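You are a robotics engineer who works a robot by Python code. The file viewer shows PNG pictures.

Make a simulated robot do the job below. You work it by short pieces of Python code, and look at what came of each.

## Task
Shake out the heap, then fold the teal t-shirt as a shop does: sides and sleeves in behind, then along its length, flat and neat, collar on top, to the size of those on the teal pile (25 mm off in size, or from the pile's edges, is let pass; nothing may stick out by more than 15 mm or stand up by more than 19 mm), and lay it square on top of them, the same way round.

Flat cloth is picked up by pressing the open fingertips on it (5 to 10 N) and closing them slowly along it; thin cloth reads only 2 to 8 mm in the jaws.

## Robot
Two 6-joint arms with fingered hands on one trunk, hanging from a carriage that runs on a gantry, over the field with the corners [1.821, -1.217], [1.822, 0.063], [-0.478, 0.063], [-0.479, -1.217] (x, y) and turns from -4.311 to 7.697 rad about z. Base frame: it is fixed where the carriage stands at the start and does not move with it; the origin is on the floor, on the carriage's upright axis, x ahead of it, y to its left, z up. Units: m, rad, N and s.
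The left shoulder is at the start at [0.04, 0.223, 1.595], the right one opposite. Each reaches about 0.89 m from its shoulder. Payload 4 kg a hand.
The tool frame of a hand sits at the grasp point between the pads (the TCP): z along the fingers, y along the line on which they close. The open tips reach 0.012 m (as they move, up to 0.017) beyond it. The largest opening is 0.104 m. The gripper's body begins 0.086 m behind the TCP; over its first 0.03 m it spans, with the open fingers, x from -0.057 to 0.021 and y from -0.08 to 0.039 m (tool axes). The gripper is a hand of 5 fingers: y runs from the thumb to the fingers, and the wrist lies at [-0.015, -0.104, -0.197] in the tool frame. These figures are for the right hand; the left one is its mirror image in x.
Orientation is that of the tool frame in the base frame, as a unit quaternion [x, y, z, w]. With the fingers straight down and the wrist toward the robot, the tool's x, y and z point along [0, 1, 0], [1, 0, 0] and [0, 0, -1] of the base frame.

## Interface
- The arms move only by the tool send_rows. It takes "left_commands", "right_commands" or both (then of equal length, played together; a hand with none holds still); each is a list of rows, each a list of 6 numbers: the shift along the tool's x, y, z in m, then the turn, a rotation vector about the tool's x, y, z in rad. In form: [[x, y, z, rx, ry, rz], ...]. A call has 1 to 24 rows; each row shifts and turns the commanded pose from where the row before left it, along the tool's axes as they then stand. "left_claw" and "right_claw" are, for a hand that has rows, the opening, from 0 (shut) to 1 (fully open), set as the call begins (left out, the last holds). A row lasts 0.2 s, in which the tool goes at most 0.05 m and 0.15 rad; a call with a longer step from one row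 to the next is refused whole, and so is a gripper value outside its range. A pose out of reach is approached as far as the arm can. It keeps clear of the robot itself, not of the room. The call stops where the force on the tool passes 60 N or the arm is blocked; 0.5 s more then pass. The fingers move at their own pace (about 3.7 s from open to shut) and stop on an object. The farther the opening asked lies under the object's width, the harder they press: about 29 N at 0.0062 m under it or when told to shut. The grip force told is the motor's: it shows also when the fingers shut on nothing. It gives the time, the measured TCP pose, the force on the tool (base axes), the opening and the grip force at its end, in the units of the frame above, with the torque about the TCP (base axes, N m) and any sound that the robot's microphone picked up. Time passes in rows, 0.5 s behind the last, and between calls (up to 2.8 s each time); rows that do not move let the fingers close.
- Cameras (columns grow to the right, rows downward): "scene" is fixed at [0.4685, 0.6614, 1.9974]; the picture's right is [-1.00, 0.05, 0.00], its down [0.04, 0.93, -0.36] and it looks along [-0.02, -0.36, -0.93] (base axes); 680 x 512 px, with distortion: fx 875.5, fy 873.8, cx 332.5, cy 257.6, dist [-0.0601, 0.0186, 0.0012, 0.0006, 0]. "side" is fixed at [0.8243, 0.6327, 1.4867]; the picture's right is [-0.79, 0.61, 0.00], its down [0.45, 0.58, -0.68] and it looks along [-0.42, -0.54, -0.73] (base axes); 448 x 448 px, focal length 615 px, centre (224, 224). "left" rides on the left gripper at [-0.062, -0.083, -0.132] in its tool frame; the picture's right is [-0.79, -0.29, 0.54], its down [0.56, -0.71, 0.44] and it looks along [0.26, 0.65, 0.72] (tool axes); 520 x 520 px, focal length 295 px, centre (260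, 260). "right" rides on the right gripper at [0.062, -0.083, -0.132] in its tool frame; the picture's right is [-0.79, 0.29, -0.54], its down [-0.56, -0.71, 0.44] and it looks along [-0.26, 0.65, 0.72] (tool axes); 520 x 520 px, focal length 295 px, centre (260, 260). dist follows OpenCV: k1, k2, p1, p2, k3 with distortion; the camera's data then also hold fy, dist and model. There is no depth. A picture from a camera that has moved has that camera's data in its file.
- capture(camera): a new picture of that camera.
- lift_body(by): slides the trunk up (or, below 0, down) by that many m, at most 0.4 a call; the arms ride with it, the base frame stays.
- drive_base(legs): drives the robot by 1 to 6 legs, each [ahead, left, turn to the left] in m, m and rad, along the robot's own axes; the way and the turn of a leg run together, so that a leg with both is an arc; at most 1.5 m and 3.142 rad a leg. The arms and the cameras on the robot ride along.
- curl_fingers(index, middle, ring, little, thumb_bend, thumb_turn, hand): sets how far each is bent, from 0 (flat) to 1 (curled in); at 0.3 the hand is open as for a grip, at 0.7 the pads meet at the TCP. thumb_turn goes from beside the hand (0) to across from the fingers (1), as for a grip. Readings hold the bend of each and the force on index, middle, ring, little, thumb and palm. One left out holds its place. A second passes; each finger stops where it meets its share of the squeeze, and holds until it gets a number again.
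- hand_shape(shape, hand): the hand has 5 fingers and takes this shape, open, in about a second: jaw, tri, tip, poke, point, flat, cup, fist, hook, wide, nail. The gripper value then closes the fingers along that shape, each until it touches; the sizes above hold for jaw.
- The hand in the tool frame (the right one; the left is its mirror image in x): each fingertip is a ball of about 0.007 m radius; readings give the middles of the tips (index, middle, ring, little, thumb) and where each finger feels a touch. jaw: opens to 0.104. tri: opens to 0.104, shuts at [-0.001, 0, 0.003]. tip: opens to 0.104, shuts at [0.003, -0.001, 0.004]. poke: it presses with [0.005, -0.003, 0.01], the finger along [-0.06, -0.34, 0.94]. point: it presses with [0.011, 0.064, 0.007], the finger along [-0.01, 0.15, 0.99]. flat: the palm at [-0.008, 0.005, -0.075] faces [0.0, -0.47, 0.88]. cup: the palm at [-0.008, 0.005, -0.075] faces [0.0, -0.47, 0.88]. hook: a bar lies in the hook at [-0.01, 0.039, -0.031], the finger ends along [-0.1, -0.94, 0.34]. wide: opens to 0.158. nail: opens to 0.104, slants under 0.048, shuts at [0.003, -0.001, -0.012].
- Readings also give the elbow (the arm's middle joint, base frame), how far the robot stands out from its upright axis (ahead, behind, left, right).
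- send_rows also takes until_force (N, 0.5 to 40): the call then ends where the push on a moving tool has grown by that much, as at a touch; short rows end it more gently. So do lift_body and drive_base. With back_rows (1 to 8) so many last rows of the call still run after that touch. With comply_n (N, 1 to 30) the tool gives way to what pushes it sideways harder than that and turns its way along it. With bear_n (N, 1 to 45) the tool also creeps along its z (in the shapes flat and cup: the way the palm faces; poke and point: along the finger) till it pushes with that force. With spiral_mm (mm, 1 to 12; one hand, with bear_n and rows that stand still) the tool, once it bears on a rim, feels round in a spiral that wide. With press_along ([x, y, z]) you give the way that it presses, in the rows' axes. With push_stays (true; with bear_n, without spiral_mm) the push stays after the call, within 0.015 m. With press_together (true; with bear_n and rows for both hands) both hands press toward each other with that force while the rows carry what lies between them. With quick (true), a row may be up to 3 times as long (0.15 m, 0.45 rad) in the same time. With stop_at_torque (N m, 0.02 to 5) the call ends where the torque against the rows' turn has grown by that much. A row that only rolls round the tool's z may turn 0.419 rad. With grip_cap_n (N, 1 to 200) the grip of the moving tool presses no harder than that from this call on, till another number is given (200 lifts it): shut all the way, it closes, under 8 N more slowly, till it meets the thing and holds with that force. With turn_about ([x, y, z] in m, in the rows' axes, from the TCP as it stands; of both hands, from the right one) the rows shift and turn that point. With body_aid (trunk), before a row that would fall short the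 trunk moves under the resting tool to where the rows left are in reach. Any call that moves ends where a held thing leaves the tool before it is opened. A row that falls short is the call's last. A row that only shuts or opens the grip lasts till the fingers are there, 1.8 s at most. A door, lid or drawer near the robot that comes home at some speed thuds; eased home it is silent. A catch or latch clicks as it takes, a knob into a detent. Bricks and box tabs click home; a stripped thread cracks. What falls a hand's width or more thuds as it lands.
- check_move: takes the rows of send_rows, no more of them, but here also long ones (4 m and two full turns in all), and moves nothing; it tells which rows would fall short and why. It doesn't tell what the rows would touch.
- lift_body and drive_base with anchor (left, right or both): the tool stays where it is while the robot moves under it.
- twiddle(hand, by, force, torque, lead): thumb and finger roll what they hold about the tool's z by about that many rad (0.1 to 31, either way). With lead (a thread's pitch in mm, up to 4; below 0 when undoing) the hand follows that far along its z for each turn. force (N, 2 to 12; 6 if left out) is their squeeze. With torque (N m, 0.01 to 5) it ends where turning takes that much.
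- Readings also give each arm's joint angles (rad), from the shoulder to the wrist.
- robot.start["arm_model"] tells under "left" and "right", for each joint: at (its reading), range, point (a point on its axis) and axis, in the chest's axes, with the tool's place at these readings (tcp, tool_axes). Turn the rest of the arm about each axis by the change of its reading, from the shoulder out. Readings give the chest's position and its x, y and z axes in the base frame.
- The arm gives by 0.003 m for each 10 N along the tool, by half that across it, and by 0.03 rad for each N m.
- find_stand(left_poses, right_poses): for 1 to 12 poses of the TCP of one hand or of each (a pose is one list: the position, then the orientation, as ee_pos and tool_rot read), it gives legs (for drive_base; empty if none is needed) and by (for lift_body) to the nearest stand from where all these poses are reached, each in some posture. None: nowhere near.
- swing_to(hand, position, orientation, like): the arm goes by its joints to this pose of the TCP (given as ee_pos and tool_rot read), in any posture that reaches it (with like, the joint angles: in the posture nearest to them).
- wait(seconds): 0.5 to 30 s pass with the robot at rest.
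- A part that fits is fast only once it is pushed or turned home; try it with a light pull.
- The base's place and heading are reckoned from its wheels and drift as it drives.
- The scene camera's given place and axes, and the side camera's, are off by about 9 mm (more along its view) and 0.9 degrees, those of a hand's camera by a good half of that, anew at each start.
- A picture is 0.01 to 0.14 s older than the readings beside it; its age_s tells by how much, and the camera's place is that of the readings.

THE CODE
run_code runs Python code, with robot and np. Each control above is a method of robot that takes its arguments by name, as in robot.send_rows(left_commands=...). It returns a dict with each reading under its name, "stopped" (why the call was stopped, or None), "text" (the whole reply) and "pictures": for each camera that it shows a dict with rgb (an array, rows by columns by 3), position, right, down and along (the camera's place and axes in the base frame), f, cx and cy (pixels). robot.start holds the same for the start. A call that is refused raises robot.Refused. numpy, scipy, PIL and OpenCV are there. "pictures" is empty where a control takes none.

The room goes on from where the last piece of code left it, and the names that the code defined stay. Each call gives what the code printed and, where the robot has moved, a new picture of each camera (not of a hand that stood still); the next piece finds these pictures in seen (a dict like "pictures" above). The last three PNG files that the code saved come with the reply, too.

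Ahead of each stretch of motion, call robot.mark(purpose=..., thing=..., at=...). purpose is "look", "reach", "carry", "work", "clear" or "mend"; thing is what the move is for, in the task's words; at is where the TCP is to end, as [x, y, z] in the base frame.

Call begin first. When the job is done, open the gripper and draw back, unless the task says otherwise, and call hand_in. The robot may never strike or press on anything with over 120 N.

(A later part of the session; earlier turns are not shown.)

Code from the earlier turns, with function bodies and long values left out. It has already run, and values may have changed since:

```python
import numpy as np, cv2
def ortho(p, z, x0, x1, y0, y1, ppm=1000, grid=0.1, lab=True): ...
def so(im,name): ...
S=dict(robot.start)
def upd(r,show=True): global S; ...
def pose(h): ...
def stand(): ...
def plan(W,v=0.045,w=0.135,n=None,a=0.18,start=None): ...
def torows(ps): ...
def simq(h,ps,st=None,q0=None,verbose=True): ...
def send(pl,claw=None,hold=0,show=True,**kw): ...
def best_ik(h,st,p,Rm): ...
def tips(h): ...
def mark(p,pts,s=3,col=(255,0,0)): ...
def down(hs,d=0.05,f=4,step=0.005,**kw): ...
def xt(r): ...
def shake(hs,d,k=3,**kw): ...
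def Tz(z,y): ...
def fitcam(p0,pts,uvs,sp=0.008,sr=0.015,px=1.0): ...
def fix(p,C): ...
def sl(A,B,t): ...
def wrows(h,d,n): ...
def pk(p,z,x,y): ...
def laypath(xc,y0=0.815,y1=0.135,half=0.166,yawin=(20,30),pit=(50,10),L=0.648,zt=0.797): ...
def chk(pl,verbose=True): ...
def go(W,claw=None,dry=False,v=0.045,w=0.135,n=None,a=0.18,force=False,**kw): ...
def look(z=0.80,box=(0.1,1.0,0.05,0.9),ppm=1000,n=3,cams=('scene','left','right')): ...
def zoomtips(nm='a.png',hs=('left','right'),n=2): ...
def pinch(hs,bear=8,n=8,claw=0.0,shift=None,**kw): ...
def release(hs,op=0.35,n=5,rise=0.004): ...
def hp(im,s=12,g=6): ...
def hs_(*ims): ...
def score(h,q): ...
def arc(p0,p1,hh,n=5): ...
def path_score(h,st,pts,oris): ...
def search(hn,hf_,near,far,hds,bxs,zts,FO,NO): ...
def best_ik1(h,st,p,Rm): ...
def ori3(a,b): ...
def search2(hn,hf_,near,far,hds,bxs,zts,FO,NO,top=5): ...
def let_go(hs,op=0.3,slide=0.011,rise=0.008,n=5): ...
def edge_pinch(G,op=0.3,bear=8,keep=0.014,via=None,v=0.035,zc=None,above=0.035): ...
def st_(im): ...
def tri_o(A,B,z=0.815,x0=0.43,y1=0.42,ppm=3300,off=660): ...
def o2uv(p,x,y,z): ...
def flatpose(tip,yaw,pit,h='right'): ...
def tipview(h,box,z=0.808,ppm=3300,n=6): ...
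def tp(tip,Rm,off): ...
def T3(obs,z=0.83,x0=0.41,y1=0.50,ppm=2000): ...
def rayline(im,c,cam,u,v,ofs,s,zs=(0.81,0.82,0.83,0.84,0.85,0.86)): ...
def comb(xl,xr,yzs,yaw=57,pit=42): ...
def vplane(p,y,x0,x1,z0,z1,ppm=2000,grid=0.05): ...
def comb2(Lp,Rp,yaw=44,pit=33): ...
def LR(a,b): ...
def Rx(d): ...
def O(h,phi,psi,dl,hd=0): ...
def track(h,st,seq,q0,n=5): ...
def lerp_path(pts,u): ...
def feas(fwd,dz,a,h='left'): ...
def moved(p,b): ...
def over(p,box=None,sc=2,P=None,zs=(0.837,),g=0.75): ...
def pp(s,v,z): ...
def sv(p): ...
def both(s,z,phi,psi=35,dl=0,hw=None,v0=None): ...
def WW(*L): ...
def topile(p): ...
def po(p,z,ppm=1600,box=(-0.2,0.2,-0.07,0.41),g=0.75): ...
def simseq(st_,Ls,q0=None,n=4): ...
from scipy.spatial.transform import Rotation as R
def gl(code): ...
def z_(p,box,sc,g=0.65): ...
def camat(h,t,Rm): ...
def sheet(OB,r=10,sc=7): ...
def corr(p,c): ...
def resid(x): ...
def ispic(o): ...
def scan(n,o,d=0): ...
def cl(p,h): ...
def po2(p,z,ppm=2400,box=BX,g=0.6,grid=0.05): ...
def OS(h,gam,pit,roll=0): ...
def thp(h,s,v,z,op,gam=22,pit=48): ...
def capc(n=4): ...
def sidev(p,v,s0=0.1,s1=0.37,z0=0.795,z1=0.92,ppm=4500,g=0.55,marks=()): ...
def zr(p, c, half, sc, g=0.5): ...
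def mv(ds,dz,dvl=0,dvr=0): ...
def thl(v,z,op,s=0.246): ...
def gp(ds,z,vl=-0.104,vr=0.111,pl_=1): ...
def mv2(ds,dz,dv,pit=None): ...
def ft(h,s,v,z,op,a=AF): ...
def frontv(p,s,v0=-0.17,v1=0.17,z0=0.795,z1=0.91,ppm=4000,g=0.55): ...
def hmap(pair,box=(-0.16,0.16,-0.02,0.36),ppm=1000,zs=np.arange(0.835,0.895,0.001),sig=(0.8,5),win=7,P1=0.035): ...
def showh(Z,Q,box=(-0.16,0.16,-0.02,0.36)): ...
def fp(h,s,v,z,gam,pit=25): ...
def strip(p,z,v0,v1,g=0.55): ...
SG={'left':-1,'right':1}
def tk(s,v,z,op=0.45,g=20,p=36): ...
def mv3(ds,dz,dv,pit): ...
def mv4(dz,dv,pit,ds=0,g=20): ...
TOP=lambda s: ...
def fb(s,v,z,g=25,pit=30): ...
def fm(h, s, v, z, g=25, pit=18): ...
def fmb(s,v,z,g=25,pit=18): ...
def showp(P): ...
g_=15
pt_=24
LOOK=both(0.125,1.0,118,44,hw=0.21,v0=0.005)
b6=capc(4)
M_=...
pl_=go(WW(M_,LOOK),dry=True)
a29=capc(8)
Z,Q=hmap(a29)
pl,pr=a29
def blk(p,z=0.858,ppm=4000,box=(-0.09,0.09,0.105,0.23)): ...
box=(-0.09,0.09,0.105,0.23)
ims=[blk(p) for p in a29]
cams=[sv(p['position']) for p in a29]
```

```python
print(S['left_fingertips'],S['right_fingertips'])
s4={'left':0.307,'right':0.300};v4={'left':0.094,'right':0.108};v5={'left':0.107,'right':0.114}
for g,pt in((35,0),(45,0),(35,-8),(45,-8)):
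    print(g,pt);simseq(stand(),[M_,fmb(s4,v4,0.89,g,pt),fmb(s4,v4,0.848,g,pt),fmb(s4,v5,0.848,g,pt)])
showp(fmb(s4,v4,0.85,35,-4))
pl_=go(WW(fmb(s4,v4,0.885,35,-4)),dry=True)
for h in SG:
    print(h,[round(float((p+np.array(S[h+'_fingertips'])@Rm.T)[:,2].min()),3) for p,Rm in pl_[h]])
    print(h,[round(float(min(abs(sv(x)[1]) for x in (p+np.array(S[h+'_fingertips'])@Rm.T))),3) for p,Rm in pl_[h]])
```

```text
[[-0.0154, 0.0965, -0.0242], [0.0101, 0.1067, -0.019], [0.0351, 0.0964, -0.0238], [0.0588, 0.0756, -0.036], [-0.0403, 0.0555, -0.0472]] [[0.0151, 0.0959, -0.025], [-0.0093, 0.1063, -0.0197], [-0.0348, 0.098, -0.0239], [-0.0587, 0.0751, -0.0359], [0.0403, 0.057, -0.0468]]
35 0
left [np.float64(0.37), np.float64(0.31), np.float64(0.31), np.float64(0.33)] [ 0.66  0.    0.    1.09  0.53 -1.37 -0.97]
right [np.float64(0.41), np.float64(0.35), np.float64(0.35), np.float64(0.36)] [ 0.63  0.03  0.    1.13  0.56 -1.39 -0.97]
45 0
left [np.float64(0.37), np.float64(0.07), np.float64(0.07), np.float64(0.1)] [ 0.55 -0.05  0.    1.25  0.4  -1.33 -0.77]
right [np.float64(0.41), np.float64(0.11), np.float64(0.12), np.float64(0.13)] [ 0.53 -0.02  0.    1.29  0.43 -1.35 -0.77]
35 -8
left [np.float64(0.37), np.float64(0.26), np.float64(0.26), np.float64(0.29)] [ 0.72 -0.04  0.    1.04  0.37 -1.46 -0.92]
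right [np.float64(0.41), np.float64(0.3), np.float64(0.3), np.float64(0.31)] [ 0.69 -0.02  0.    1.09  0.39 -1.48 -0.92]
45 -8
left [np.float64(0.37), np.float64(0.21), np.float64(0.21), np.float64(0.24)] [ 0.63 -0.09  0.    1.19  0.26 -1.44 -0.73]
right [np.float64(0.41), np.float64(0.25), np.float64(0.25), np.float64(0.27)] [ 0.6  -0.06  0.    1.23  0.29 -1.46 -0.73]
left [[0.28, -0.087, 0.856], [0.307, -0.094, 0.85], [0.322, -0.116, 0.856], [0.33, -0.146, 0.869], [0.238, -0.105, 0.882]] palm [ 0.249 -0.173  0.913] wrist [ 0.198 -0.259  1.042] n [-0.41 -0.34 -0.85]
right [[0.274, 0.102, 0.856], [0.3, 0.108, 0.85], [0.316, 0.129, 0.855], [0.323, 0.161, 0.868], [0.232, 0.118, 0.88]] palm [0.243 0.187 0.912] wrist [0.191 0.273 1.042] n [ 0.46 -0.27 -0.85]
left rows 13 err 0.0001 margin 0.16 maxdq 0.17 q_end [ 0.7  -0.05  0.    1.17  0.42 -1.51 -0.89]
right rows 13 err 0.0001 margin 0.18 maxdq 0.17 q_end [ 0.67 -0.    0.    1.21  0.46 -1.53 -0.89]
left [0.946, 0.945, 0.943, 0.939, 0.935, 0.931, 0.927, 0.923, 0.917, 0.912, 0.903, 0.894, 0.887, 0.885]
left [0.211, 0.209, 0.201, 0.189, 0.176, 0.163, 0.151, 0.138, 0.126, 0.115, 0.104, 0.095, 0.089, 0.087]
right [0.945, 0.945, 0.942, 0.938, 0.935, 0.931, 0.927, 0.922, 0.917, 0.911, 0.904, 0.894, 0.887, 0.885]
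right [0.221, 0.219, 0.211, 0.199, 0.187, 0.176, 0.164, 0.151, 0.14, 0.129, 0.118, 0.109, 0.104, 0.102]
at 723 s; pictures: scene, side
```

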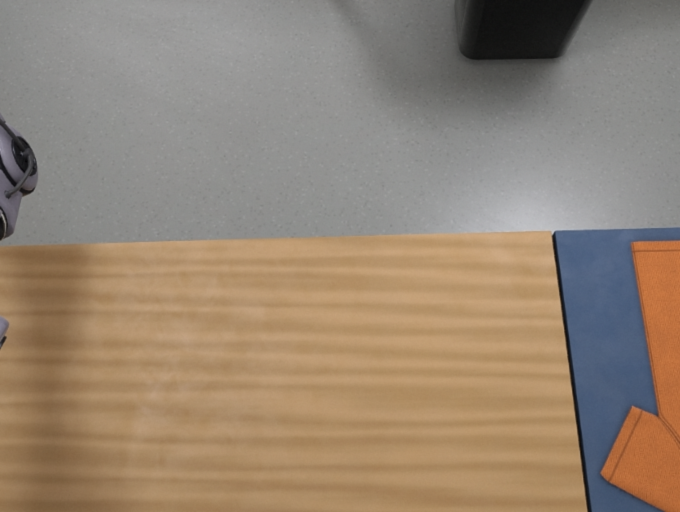

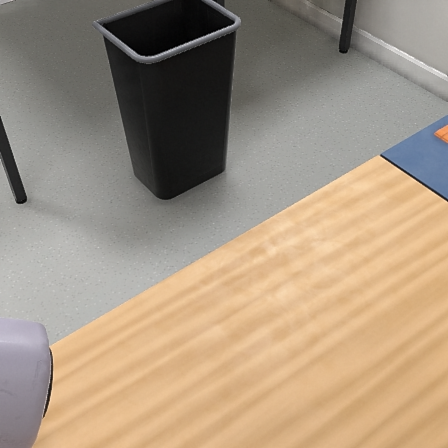

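```python
robot.mark(purpose='reach',thing="teal t-shirt's shoulders",at=[float(x) for x in fmb(s4,v4,0.849,35,-4)['right'][0]])
r=go(WW(fmb(s4,v4,0.878,35,-4)))
c1=capc(4)
r=down(['left','right'],0.030,f=3,step=0.005)
for h in SG: print(np.round([sv(x) for x in tips(h)],4), S[h+'_contact_force'], S[h+'_finger forces'],S[h+'_touch'])
c2=capc(4)
so(np.vstack([np.hstack([z_(c[0],(200,130,420,330),4),z_(c[1],(100,130,320,330),4)]) for c in (c1,c2)]),'z.png')
print(sv(c2[0]['position']),sv(c2[1]['position']))
```

```text
left rows 13 err 0.0001 margin 0.17 maxdq 0.18 q_end [ 0.69 -0.05  0.    1.15  0.42 -1.49 -0.9 ]
right rows 13 err 0.0001 margin 0.18 maxdq 0.18 q_end [ 0.67 -0.    0.    1.2   0.46 -1.51 -0.9 ]
  >> ["left joints allow a turn about the tool's z of: [0.524, -1.047]", "right joints allow a turn about the tool's z of: [1.396, -0.698]"]
t 726.3 stopped None base [1.2186, -0.0575, 1.655] chest z 1.2871
  left [0.9923, 0.5614, 0.8665] F [-0.6, 0.4, 0.1] w 0.0 ff 0.1 q [0.696, -0.044, 0.0, 1.148, 0.426, -1.491, -0.892]
  right [1.3583, 0.5859, 0.8666] F [0.5, -0.5, -1.1] w 0.096 ff 0.0 q [0.672, -0.007, 0.0, 1.194, 0.456, -1.511, -0.906]
t 728.3 stopped stopped in row 6 (left hand): the force on the tool changed by as much as was asked; the commanded pose now lies on the row's line, as far along as the tool got base [1.2187, -0.0575, 1.655] chest z 1.287
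  left [0.9927, 0.5619, 0.8387] F [-0.8, 0.4, 2.2] w 0.096 ff 0.1 q [0.681, -0.044, 0.0, 1.086, 0.428, -1.41, -0.929]
  right [1.3583, 0.5863, 0.8382] F [0.3, -0.7, 0.1] w 0.0 ff 0.1 q [0.663, -0.005, 0.0, 1.119, 0.464, -1.435, -0.942]
  >> ["stopped in row 6 (left hand): the force on the tool changed by as much as was asked; the commanded pose now lies on the row's line, as far along as the tool got"]
[[ 0.2829 -0.0878  0.8579]
 [ 0.3082 -0.0939  0.8526]
 [ 0.3232 -0.1169  0.8567]
 [ 0.3309 -0.1469  0.8703]
 [ 0.2388 -0.1053  0.8821]] [-0.8, 0.4, 2.2] [0.0, 0.1, 0.0, 0.1, 0.0, 0.0] [None, None, None, None, [0.0045, -0.0321, 0.0105]]
[[0.2754 0.1008 0.8558]
 [0.3018 0.1075 0.8512]
 [0.3177 0.1282 0.8559]
 [0.3238 0.1609 0.8704]
 [0.2335 0.1177 0.881 ]] [0.3, -0.7, 0.1] [0.0, 0.1, 0.1, 0.0, 0.0, 0.0] [None, [-0.0104, 0.104, -0.0137], None, None, None]
[ 0.1418 -0.2043  0.9794] [0.1341 0.2183 0.9783]
at 728 s; pictures: scene, right, left, side, z.png
```

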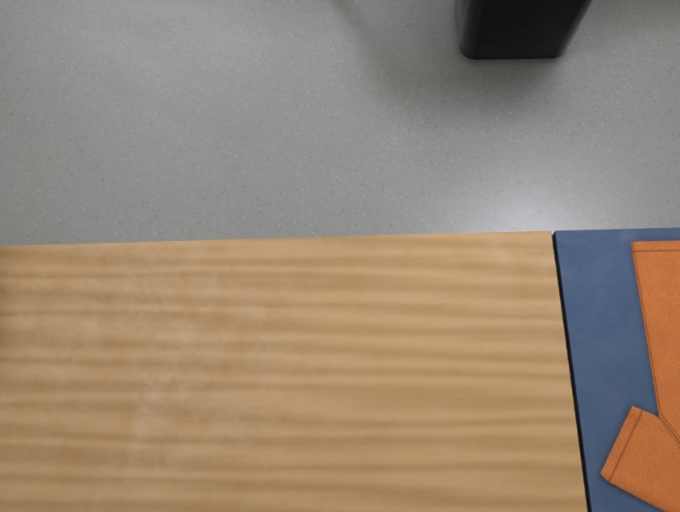

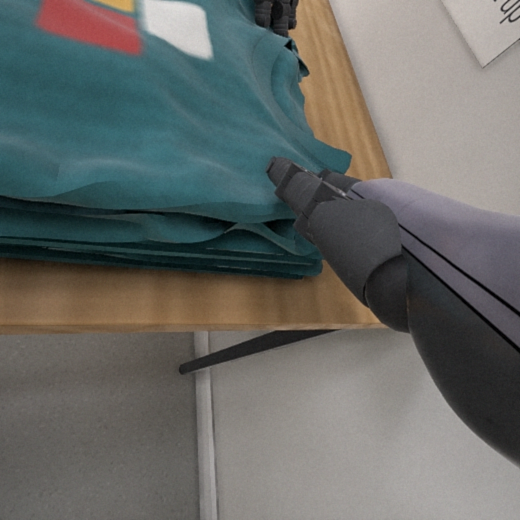

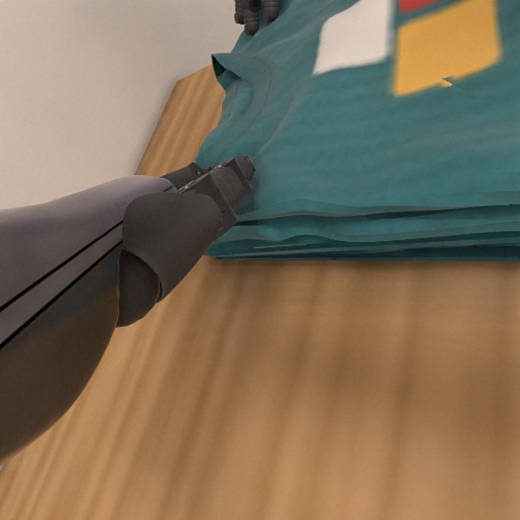

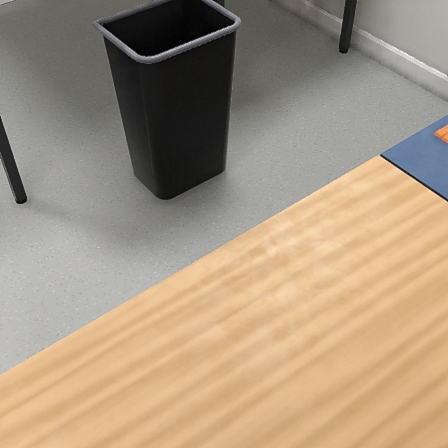

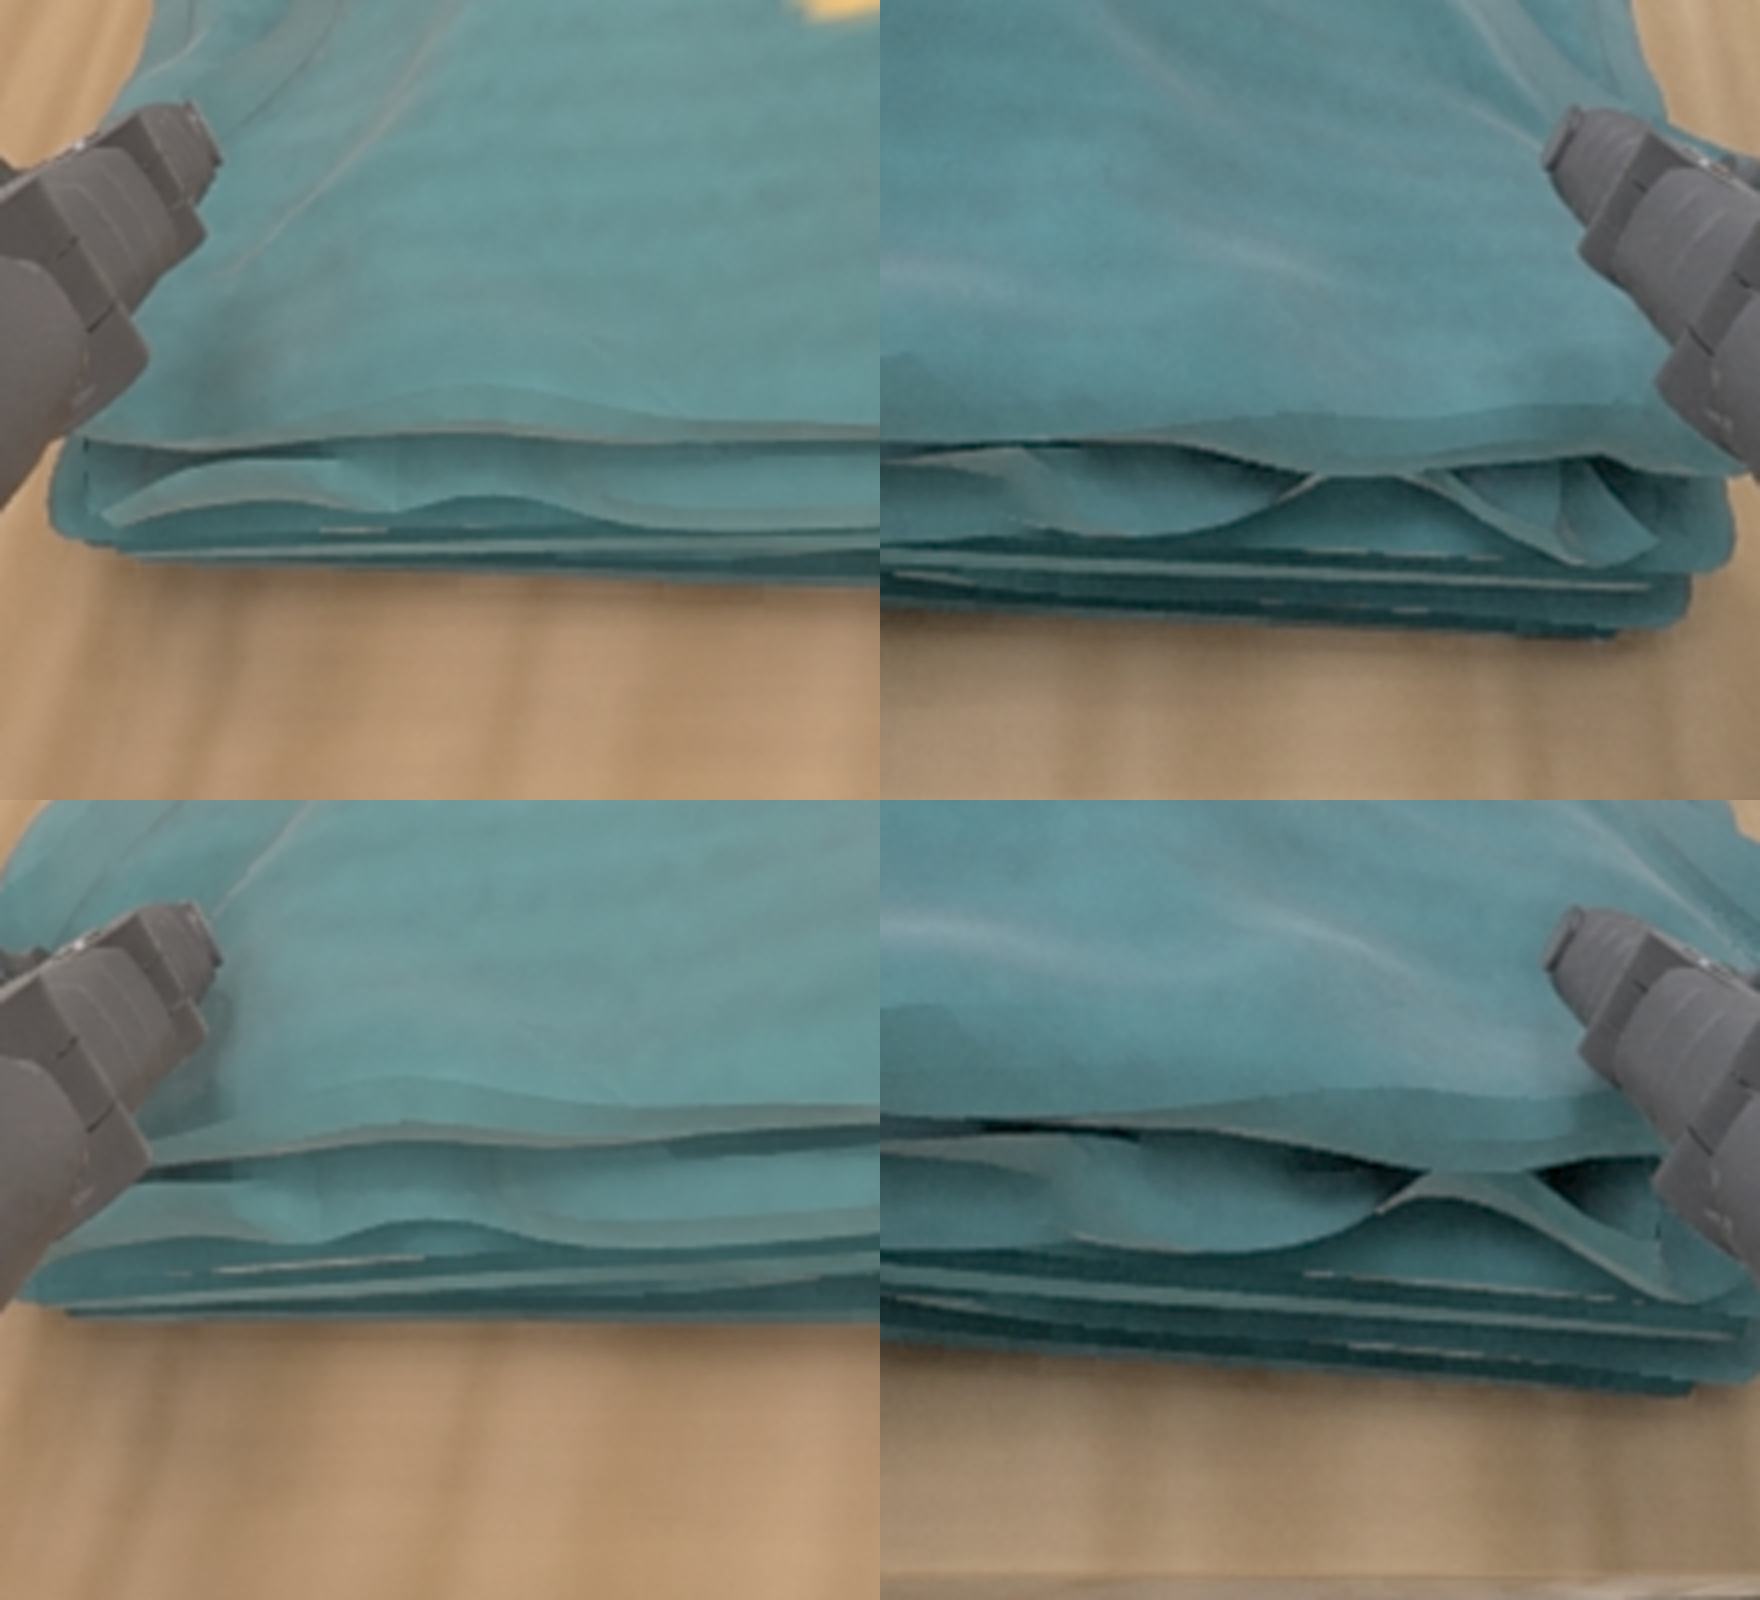

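```python
Vv=pp(0,1,0)-pp(0,0,0)
dv={'left':-0.012,'right':0.006}
robot.mark(purpose='work',thing="teal t-shirt's shoulders (smooth outward)",at=[float(x) for x in pose('right')[0]+Vv*dv['right']])
n=5;a={}
for h in SG:
    p,Rm=pose(h);a[h+'_commands']=[[float(x) for x in np.r_[Rm.T@(Vv*dv[h]/n),0,0,0]]]*n
r=upd(robot.send_rows(**a));xt(r)
for h in SG: print(np.round([sv(x) for x in tips(h)],4)[:3], S[h+'_contact_force'], S[h+'_finger forces'],S[h+'_touch'])
c3=capc(4)
def st2(p,z,v0,v1): return strip(p,z,v0,v1)[:750]
so(np.hstack([st2(c2[0],0.845,-0.17,-0.09),st2(c3[0],0.845,-0.17,-0.09),st2(c2[1],0.845,0.10,0.18),st2(c3[1],0.845,0.10,0.18)]),'s.png')
so(np.hstack([z_(c3[0],(180,30,420,300),4),z_(c3[1],(130,30,370,300),4)]),'z.png')
```

```text
t 729.8 stopped None base [1.2186, -0.0575, 1.655] chest z 1.2871
  left [0.9805, 0.5609, 0.8392] F [0.6, 0.6, 2.1] w 0.096 ff 0.1 q [0.688, -0.017, 0.0, 1.079, 0.457, -1.419, -0.941]
  right [1.3643, 0.5862, 0.8384] F [0.1, -0.5, 0.1] w 0.0 ff 0.2 q [0.661, 0.007, 0.0, 1.122, 0.476, -1.438, -0.948]
[[ 0.2817 -0.1005  0.8573]
 [ 0.3077 -0.1071  0.8518]
 [ 0.3231 -0.1289  0.8568]] [0.6, 0.6, 2.1] [0.0, 0.0, 0.0, 0.0, 0.0, 0.0] [None, None, None, None, [0.0045, -0.0321, 0.0105]]
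[[0.2752 0.1079 0.857 ]
 [0.3012 0.1142 0.8504]
 [0.3171 0.1342 0.8561]] [0.1, -0.5, 0.1] [0.0, 0.1, 0.1, 0.0, 0.0, 0.0] [None, [-0.0104, 0.104, -0.0137], None, None, None]
at 730 s; pictures: scene, right, left, side, s.png, z.png
```

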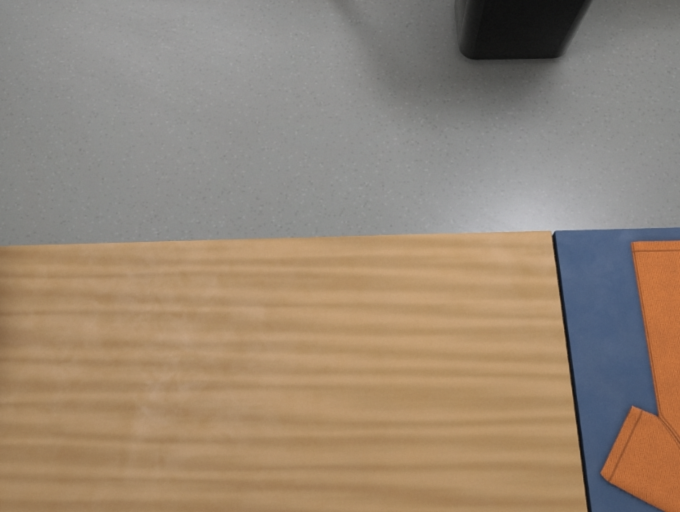

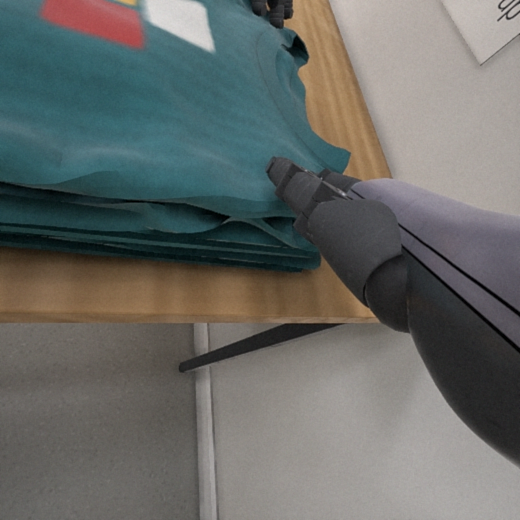

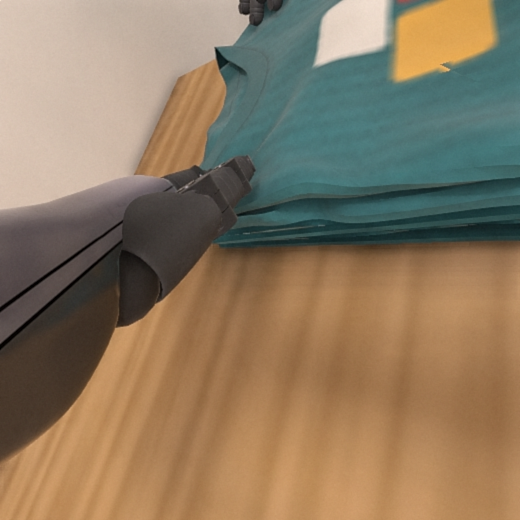

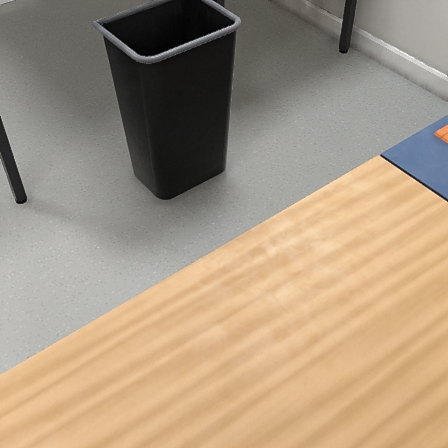

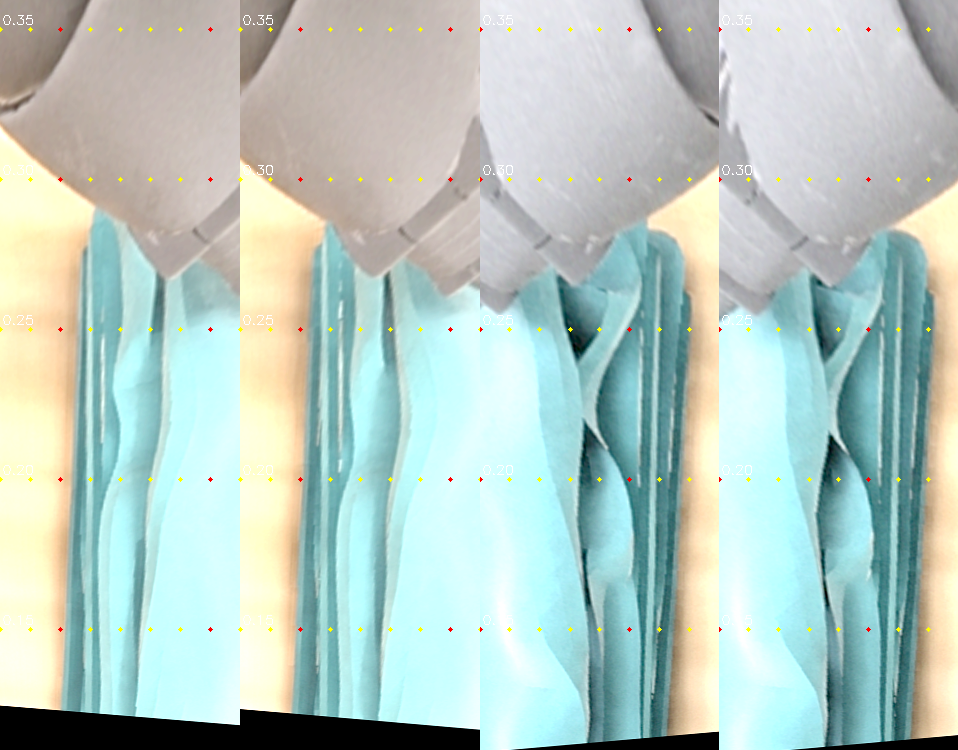

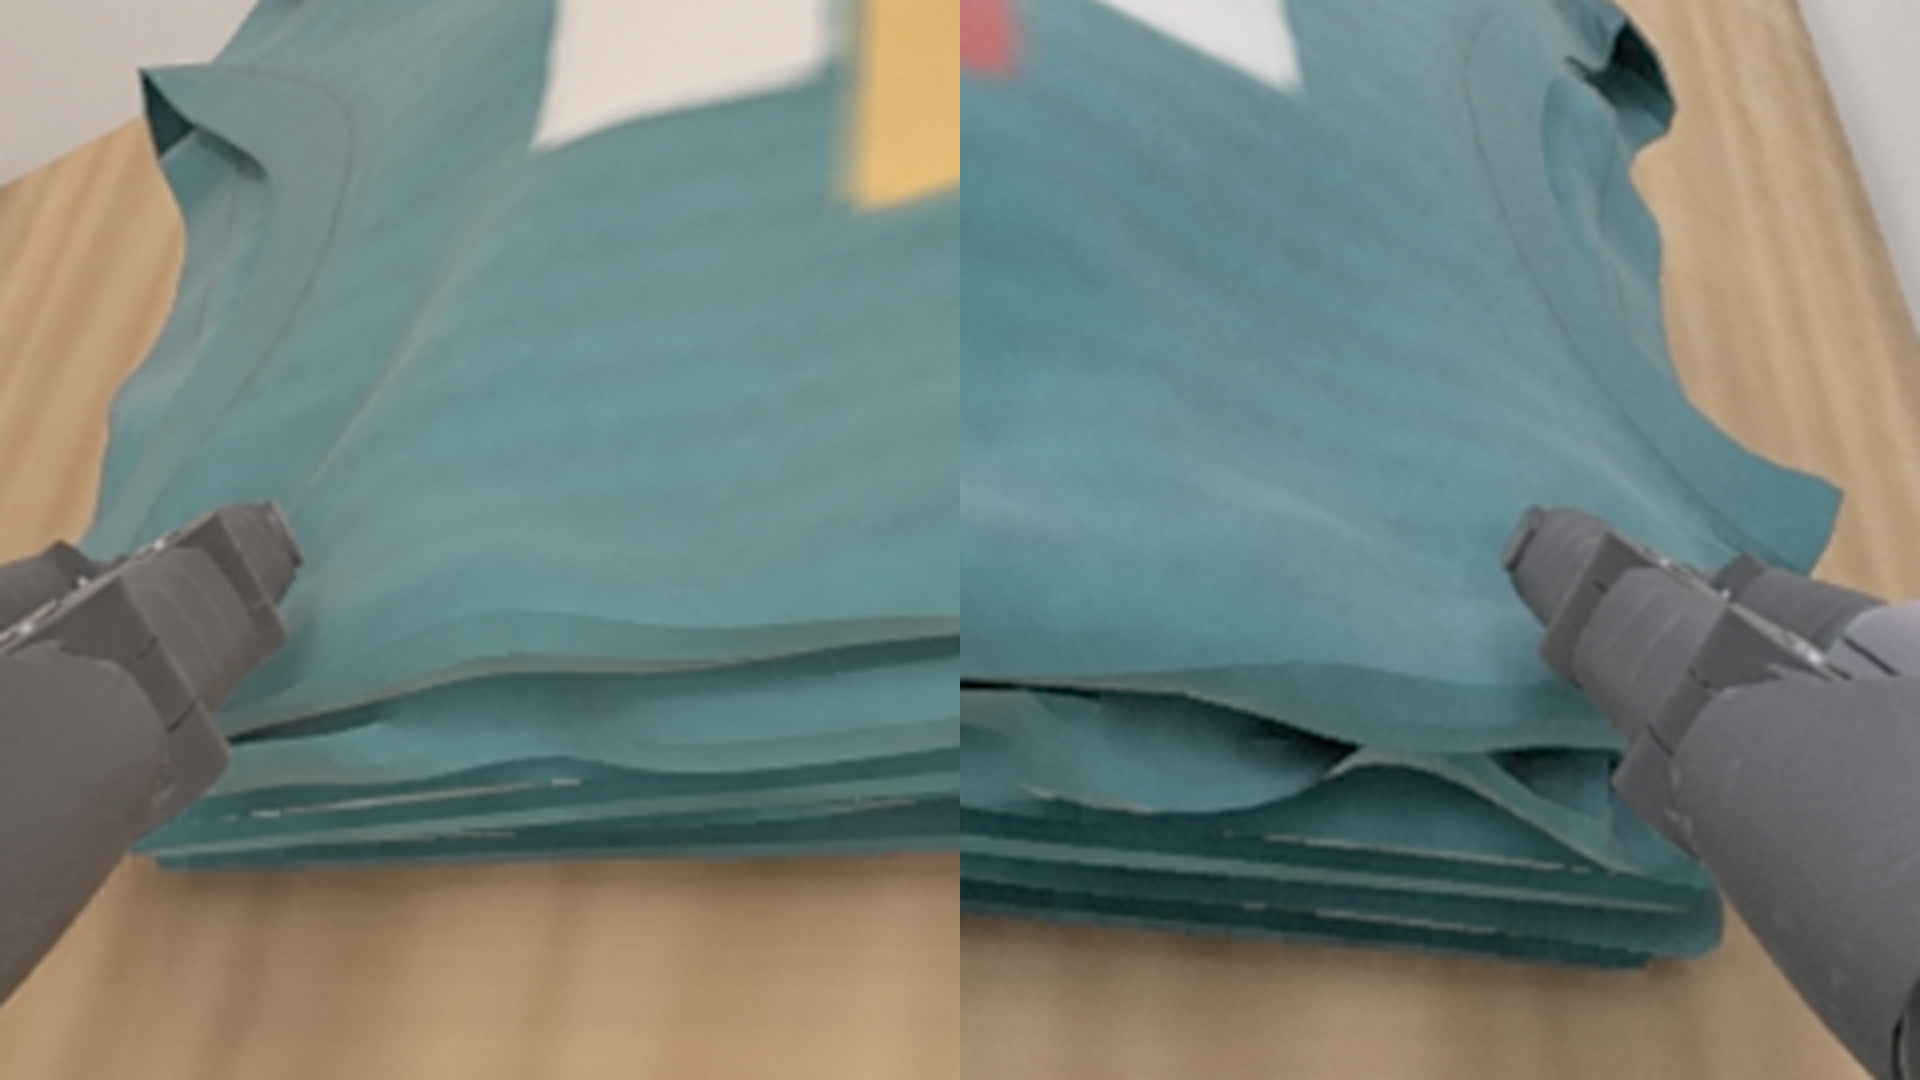

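```python
TOP3={h:(pp(0.245,0.005+SG[h]*0.150,0.985),OS(h,32,-8)) for h in SG}
robot.mark(purpose='clear',thing='teal t-shirt',at=[float(x) for x in TOP3['right'][0]])
U1={h:(pose(h)[0]+np.array([0,0,0.03]),pose(h)[1]) for h in SG}
r=go(WW(U1,TOP3),claw=None)
a30=capc(8);pl,pr=a30
so(np.hstack([po2(pl,0.858,2000),po2(pr,0.858,2000)]),'o.png')
so(np.hstack([strip(pl,0.842,-0.17,-0.09),strip(pl,0.854,-0.17,-0.09),strip(pr,0.856,0.10,0.18),strip(pr,0.842,0.10,0.18)])[:860],'s.png')
Z,Q=hmap(a30);so(showh(Z,Q),'h.png')
print(sv(pl['position']),sv(pr['position']))
```

```text
left rows 4 err 0.0000 margin 0.24 maxdq 0.12 q_end [ 0.86 -0.14  0.    1.23  0.31 -1.77 -0.81]
right rows 4 err 0.0000 margin 0.23 maxdq 0.12 q_end [ 0.86 -0.1   0.    1.24  0.34 -1.78 -0.82]
  >> ["left joints allow a turn about the tool's z of: [0.698, -0.873]", "right joints allow a turn about the tool's z of: [1.047, -0.698]"]
t 731.4 stopped None base [1.2187, -0.0576, 1.655] chest z 1.287
  left [1.0242, 0.5701, 0.9837] F [-0.5, 0.2, -0.1] w 0.0 ff 0.0 q [0.86, -0.143, 0.0, 1.23, 0.302, -1.768, -0.815]
  right [1.3221, 0.5952, 0.9843] F [0.7, -0.4, -1.1] w 0.0 ff 0.2 q [0.86, -0.105, 0.0, 1.239, 0.342, -1.777, -0.812]
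[ 0.1554 -0.1679  1.1303] [0.1539 0.1787 1.1305]
at 731 s; pictures: scene, right, left, side, o.png, s.png, h.png
```

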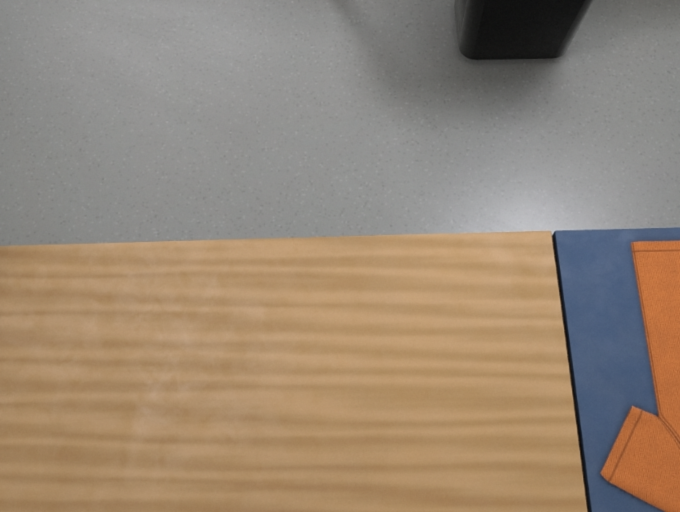

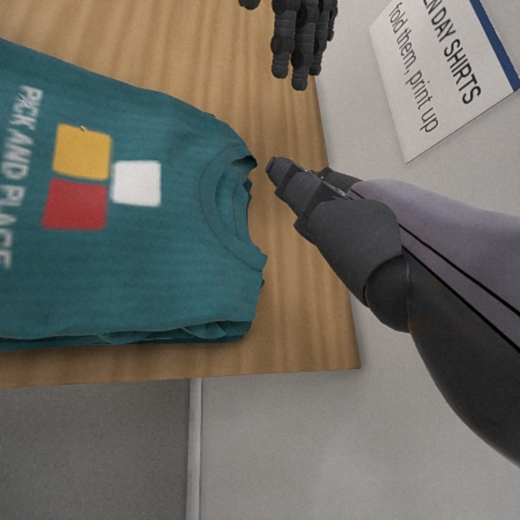

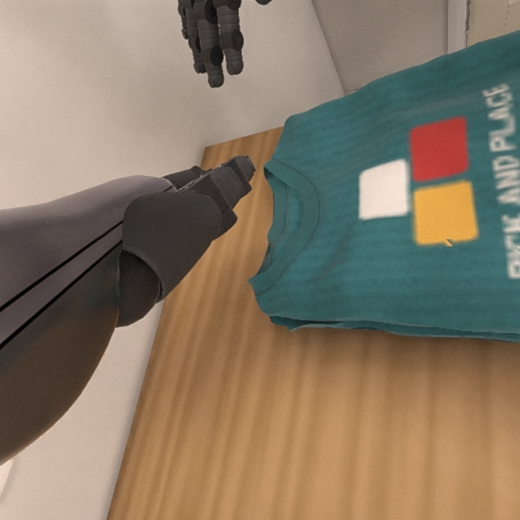

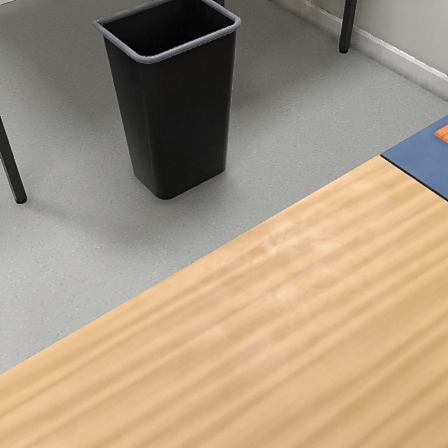

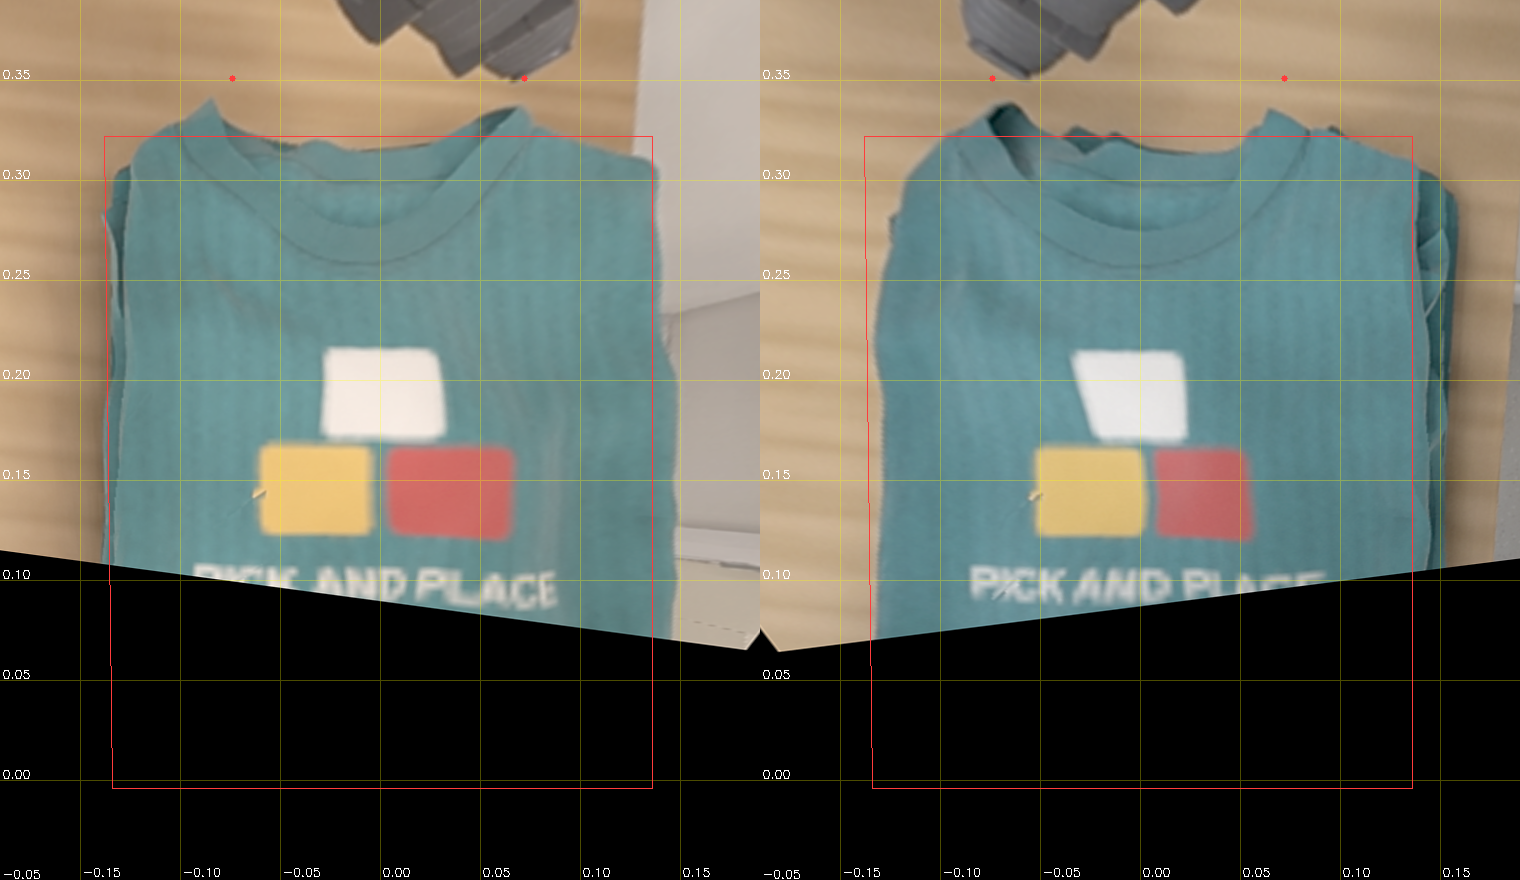

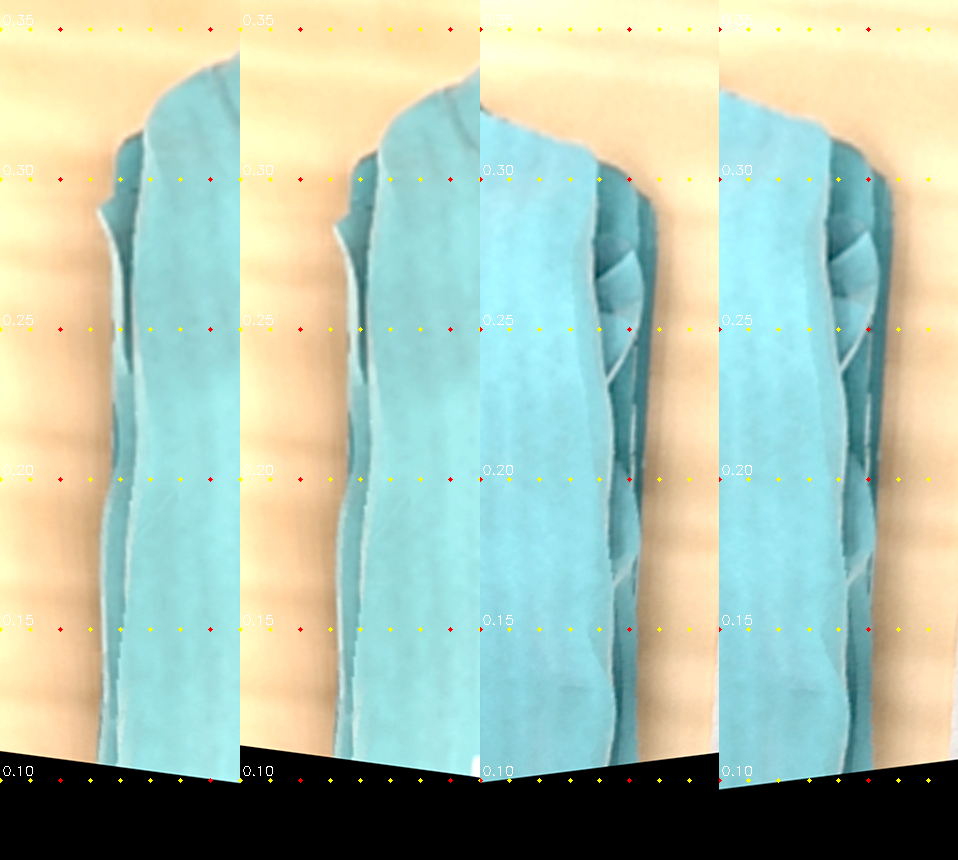

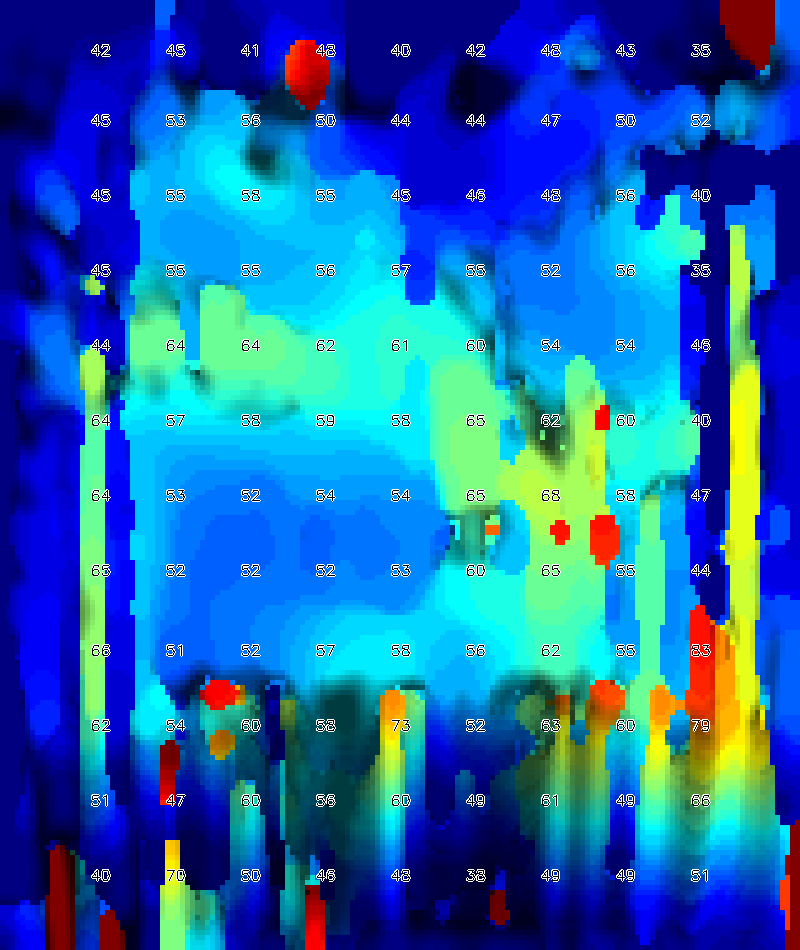

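```python
f_=lambda v,z,pt=10:fm('right',0.266,v,z,27,pt)
showp({'right':f_(0.148,0.8452)})
robot.mark(purpose='work',thing="teal t-shirt's right hem corner (nudge in)",at=[float(x) for x in f_(0.148,0.8452)[0]])
pl_=go({'right':[f_(0.172,0.885,6),f_(0.174,0.8455)]},dry=True)
print([np.round(sv(p+Rm@np.array(S['right_fingertips'][1])),3).tolist() for p,Rm in pl_['right']])
r=send(pl_,None)
print(np.round([sv(x) for x in tips('right')],4))
d1=capc(4)
so(np.hstack([z_(d1[1],(150,130,370,330),4),z_(d1[0],(230,40,400,190),4)[:600].repeat(1,0)[np.minimum(np.arange(800),599)]]),'z.png')
```

```text
right [[0.239, 0.147, 0.848], [0.266, 0.148, 0.845], [0.284, 0.167, 0.848], [0.294, 0.201, 0.855], [0.197, 0.172, 0.863]] palm [0.214 0.244 0.882] wrist [0.162 0.362 0.983] n [ 0.29 -0.12 -0.95]
right rows 7 err 0.0001 margin 0.23 maxdq 0.14 q_end [ 0.6   0.24  0.    1.05  0.97 -1.38 -1.26]
[[0.311, 0.069, 0.989], [0.305, 0.085, 0.983], [0.291, 0.119, 0.964], [0.28, 0.146, 0.941], [0.271, 0.164, 0.916], [0.266, 0.172, 0.889], [0.266, 0.173, 0.859], [0.266, 0.174, 0.846]]
  >> ["right joints allow a turn about the tool's z of: [3.142, -0.349]"]
t 733.2 stopped None base [1.2187, -0.0575, 1.655] chest z 1.2871
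  left [1.0241, 0.5703, 0.9834] F [-0.6, 0.3, -0.5] w 0.0 ff 0.1 q [0.859, -0.141, 0.0, 1.23, 0.302, -1.768, -0.815]
  right [1.4302, 0.5717, 0.8077] F [1.1, -0.5, -1.2] w 0.096 ff 0.0 q [0.607, 0.237, 0.0, 1.04, 0.969, -1.379, -1.264]
[[0.2396 0.1736 0.8487]
 [0.267  0.175  0.8456]
 [0.2848 0.1937 0.8483]
 [0.2939 0.2276 0.8564]
 [0.1977 0.1993 0.8635]]
at 733 s; pictures: scene, right, side, z.png
```

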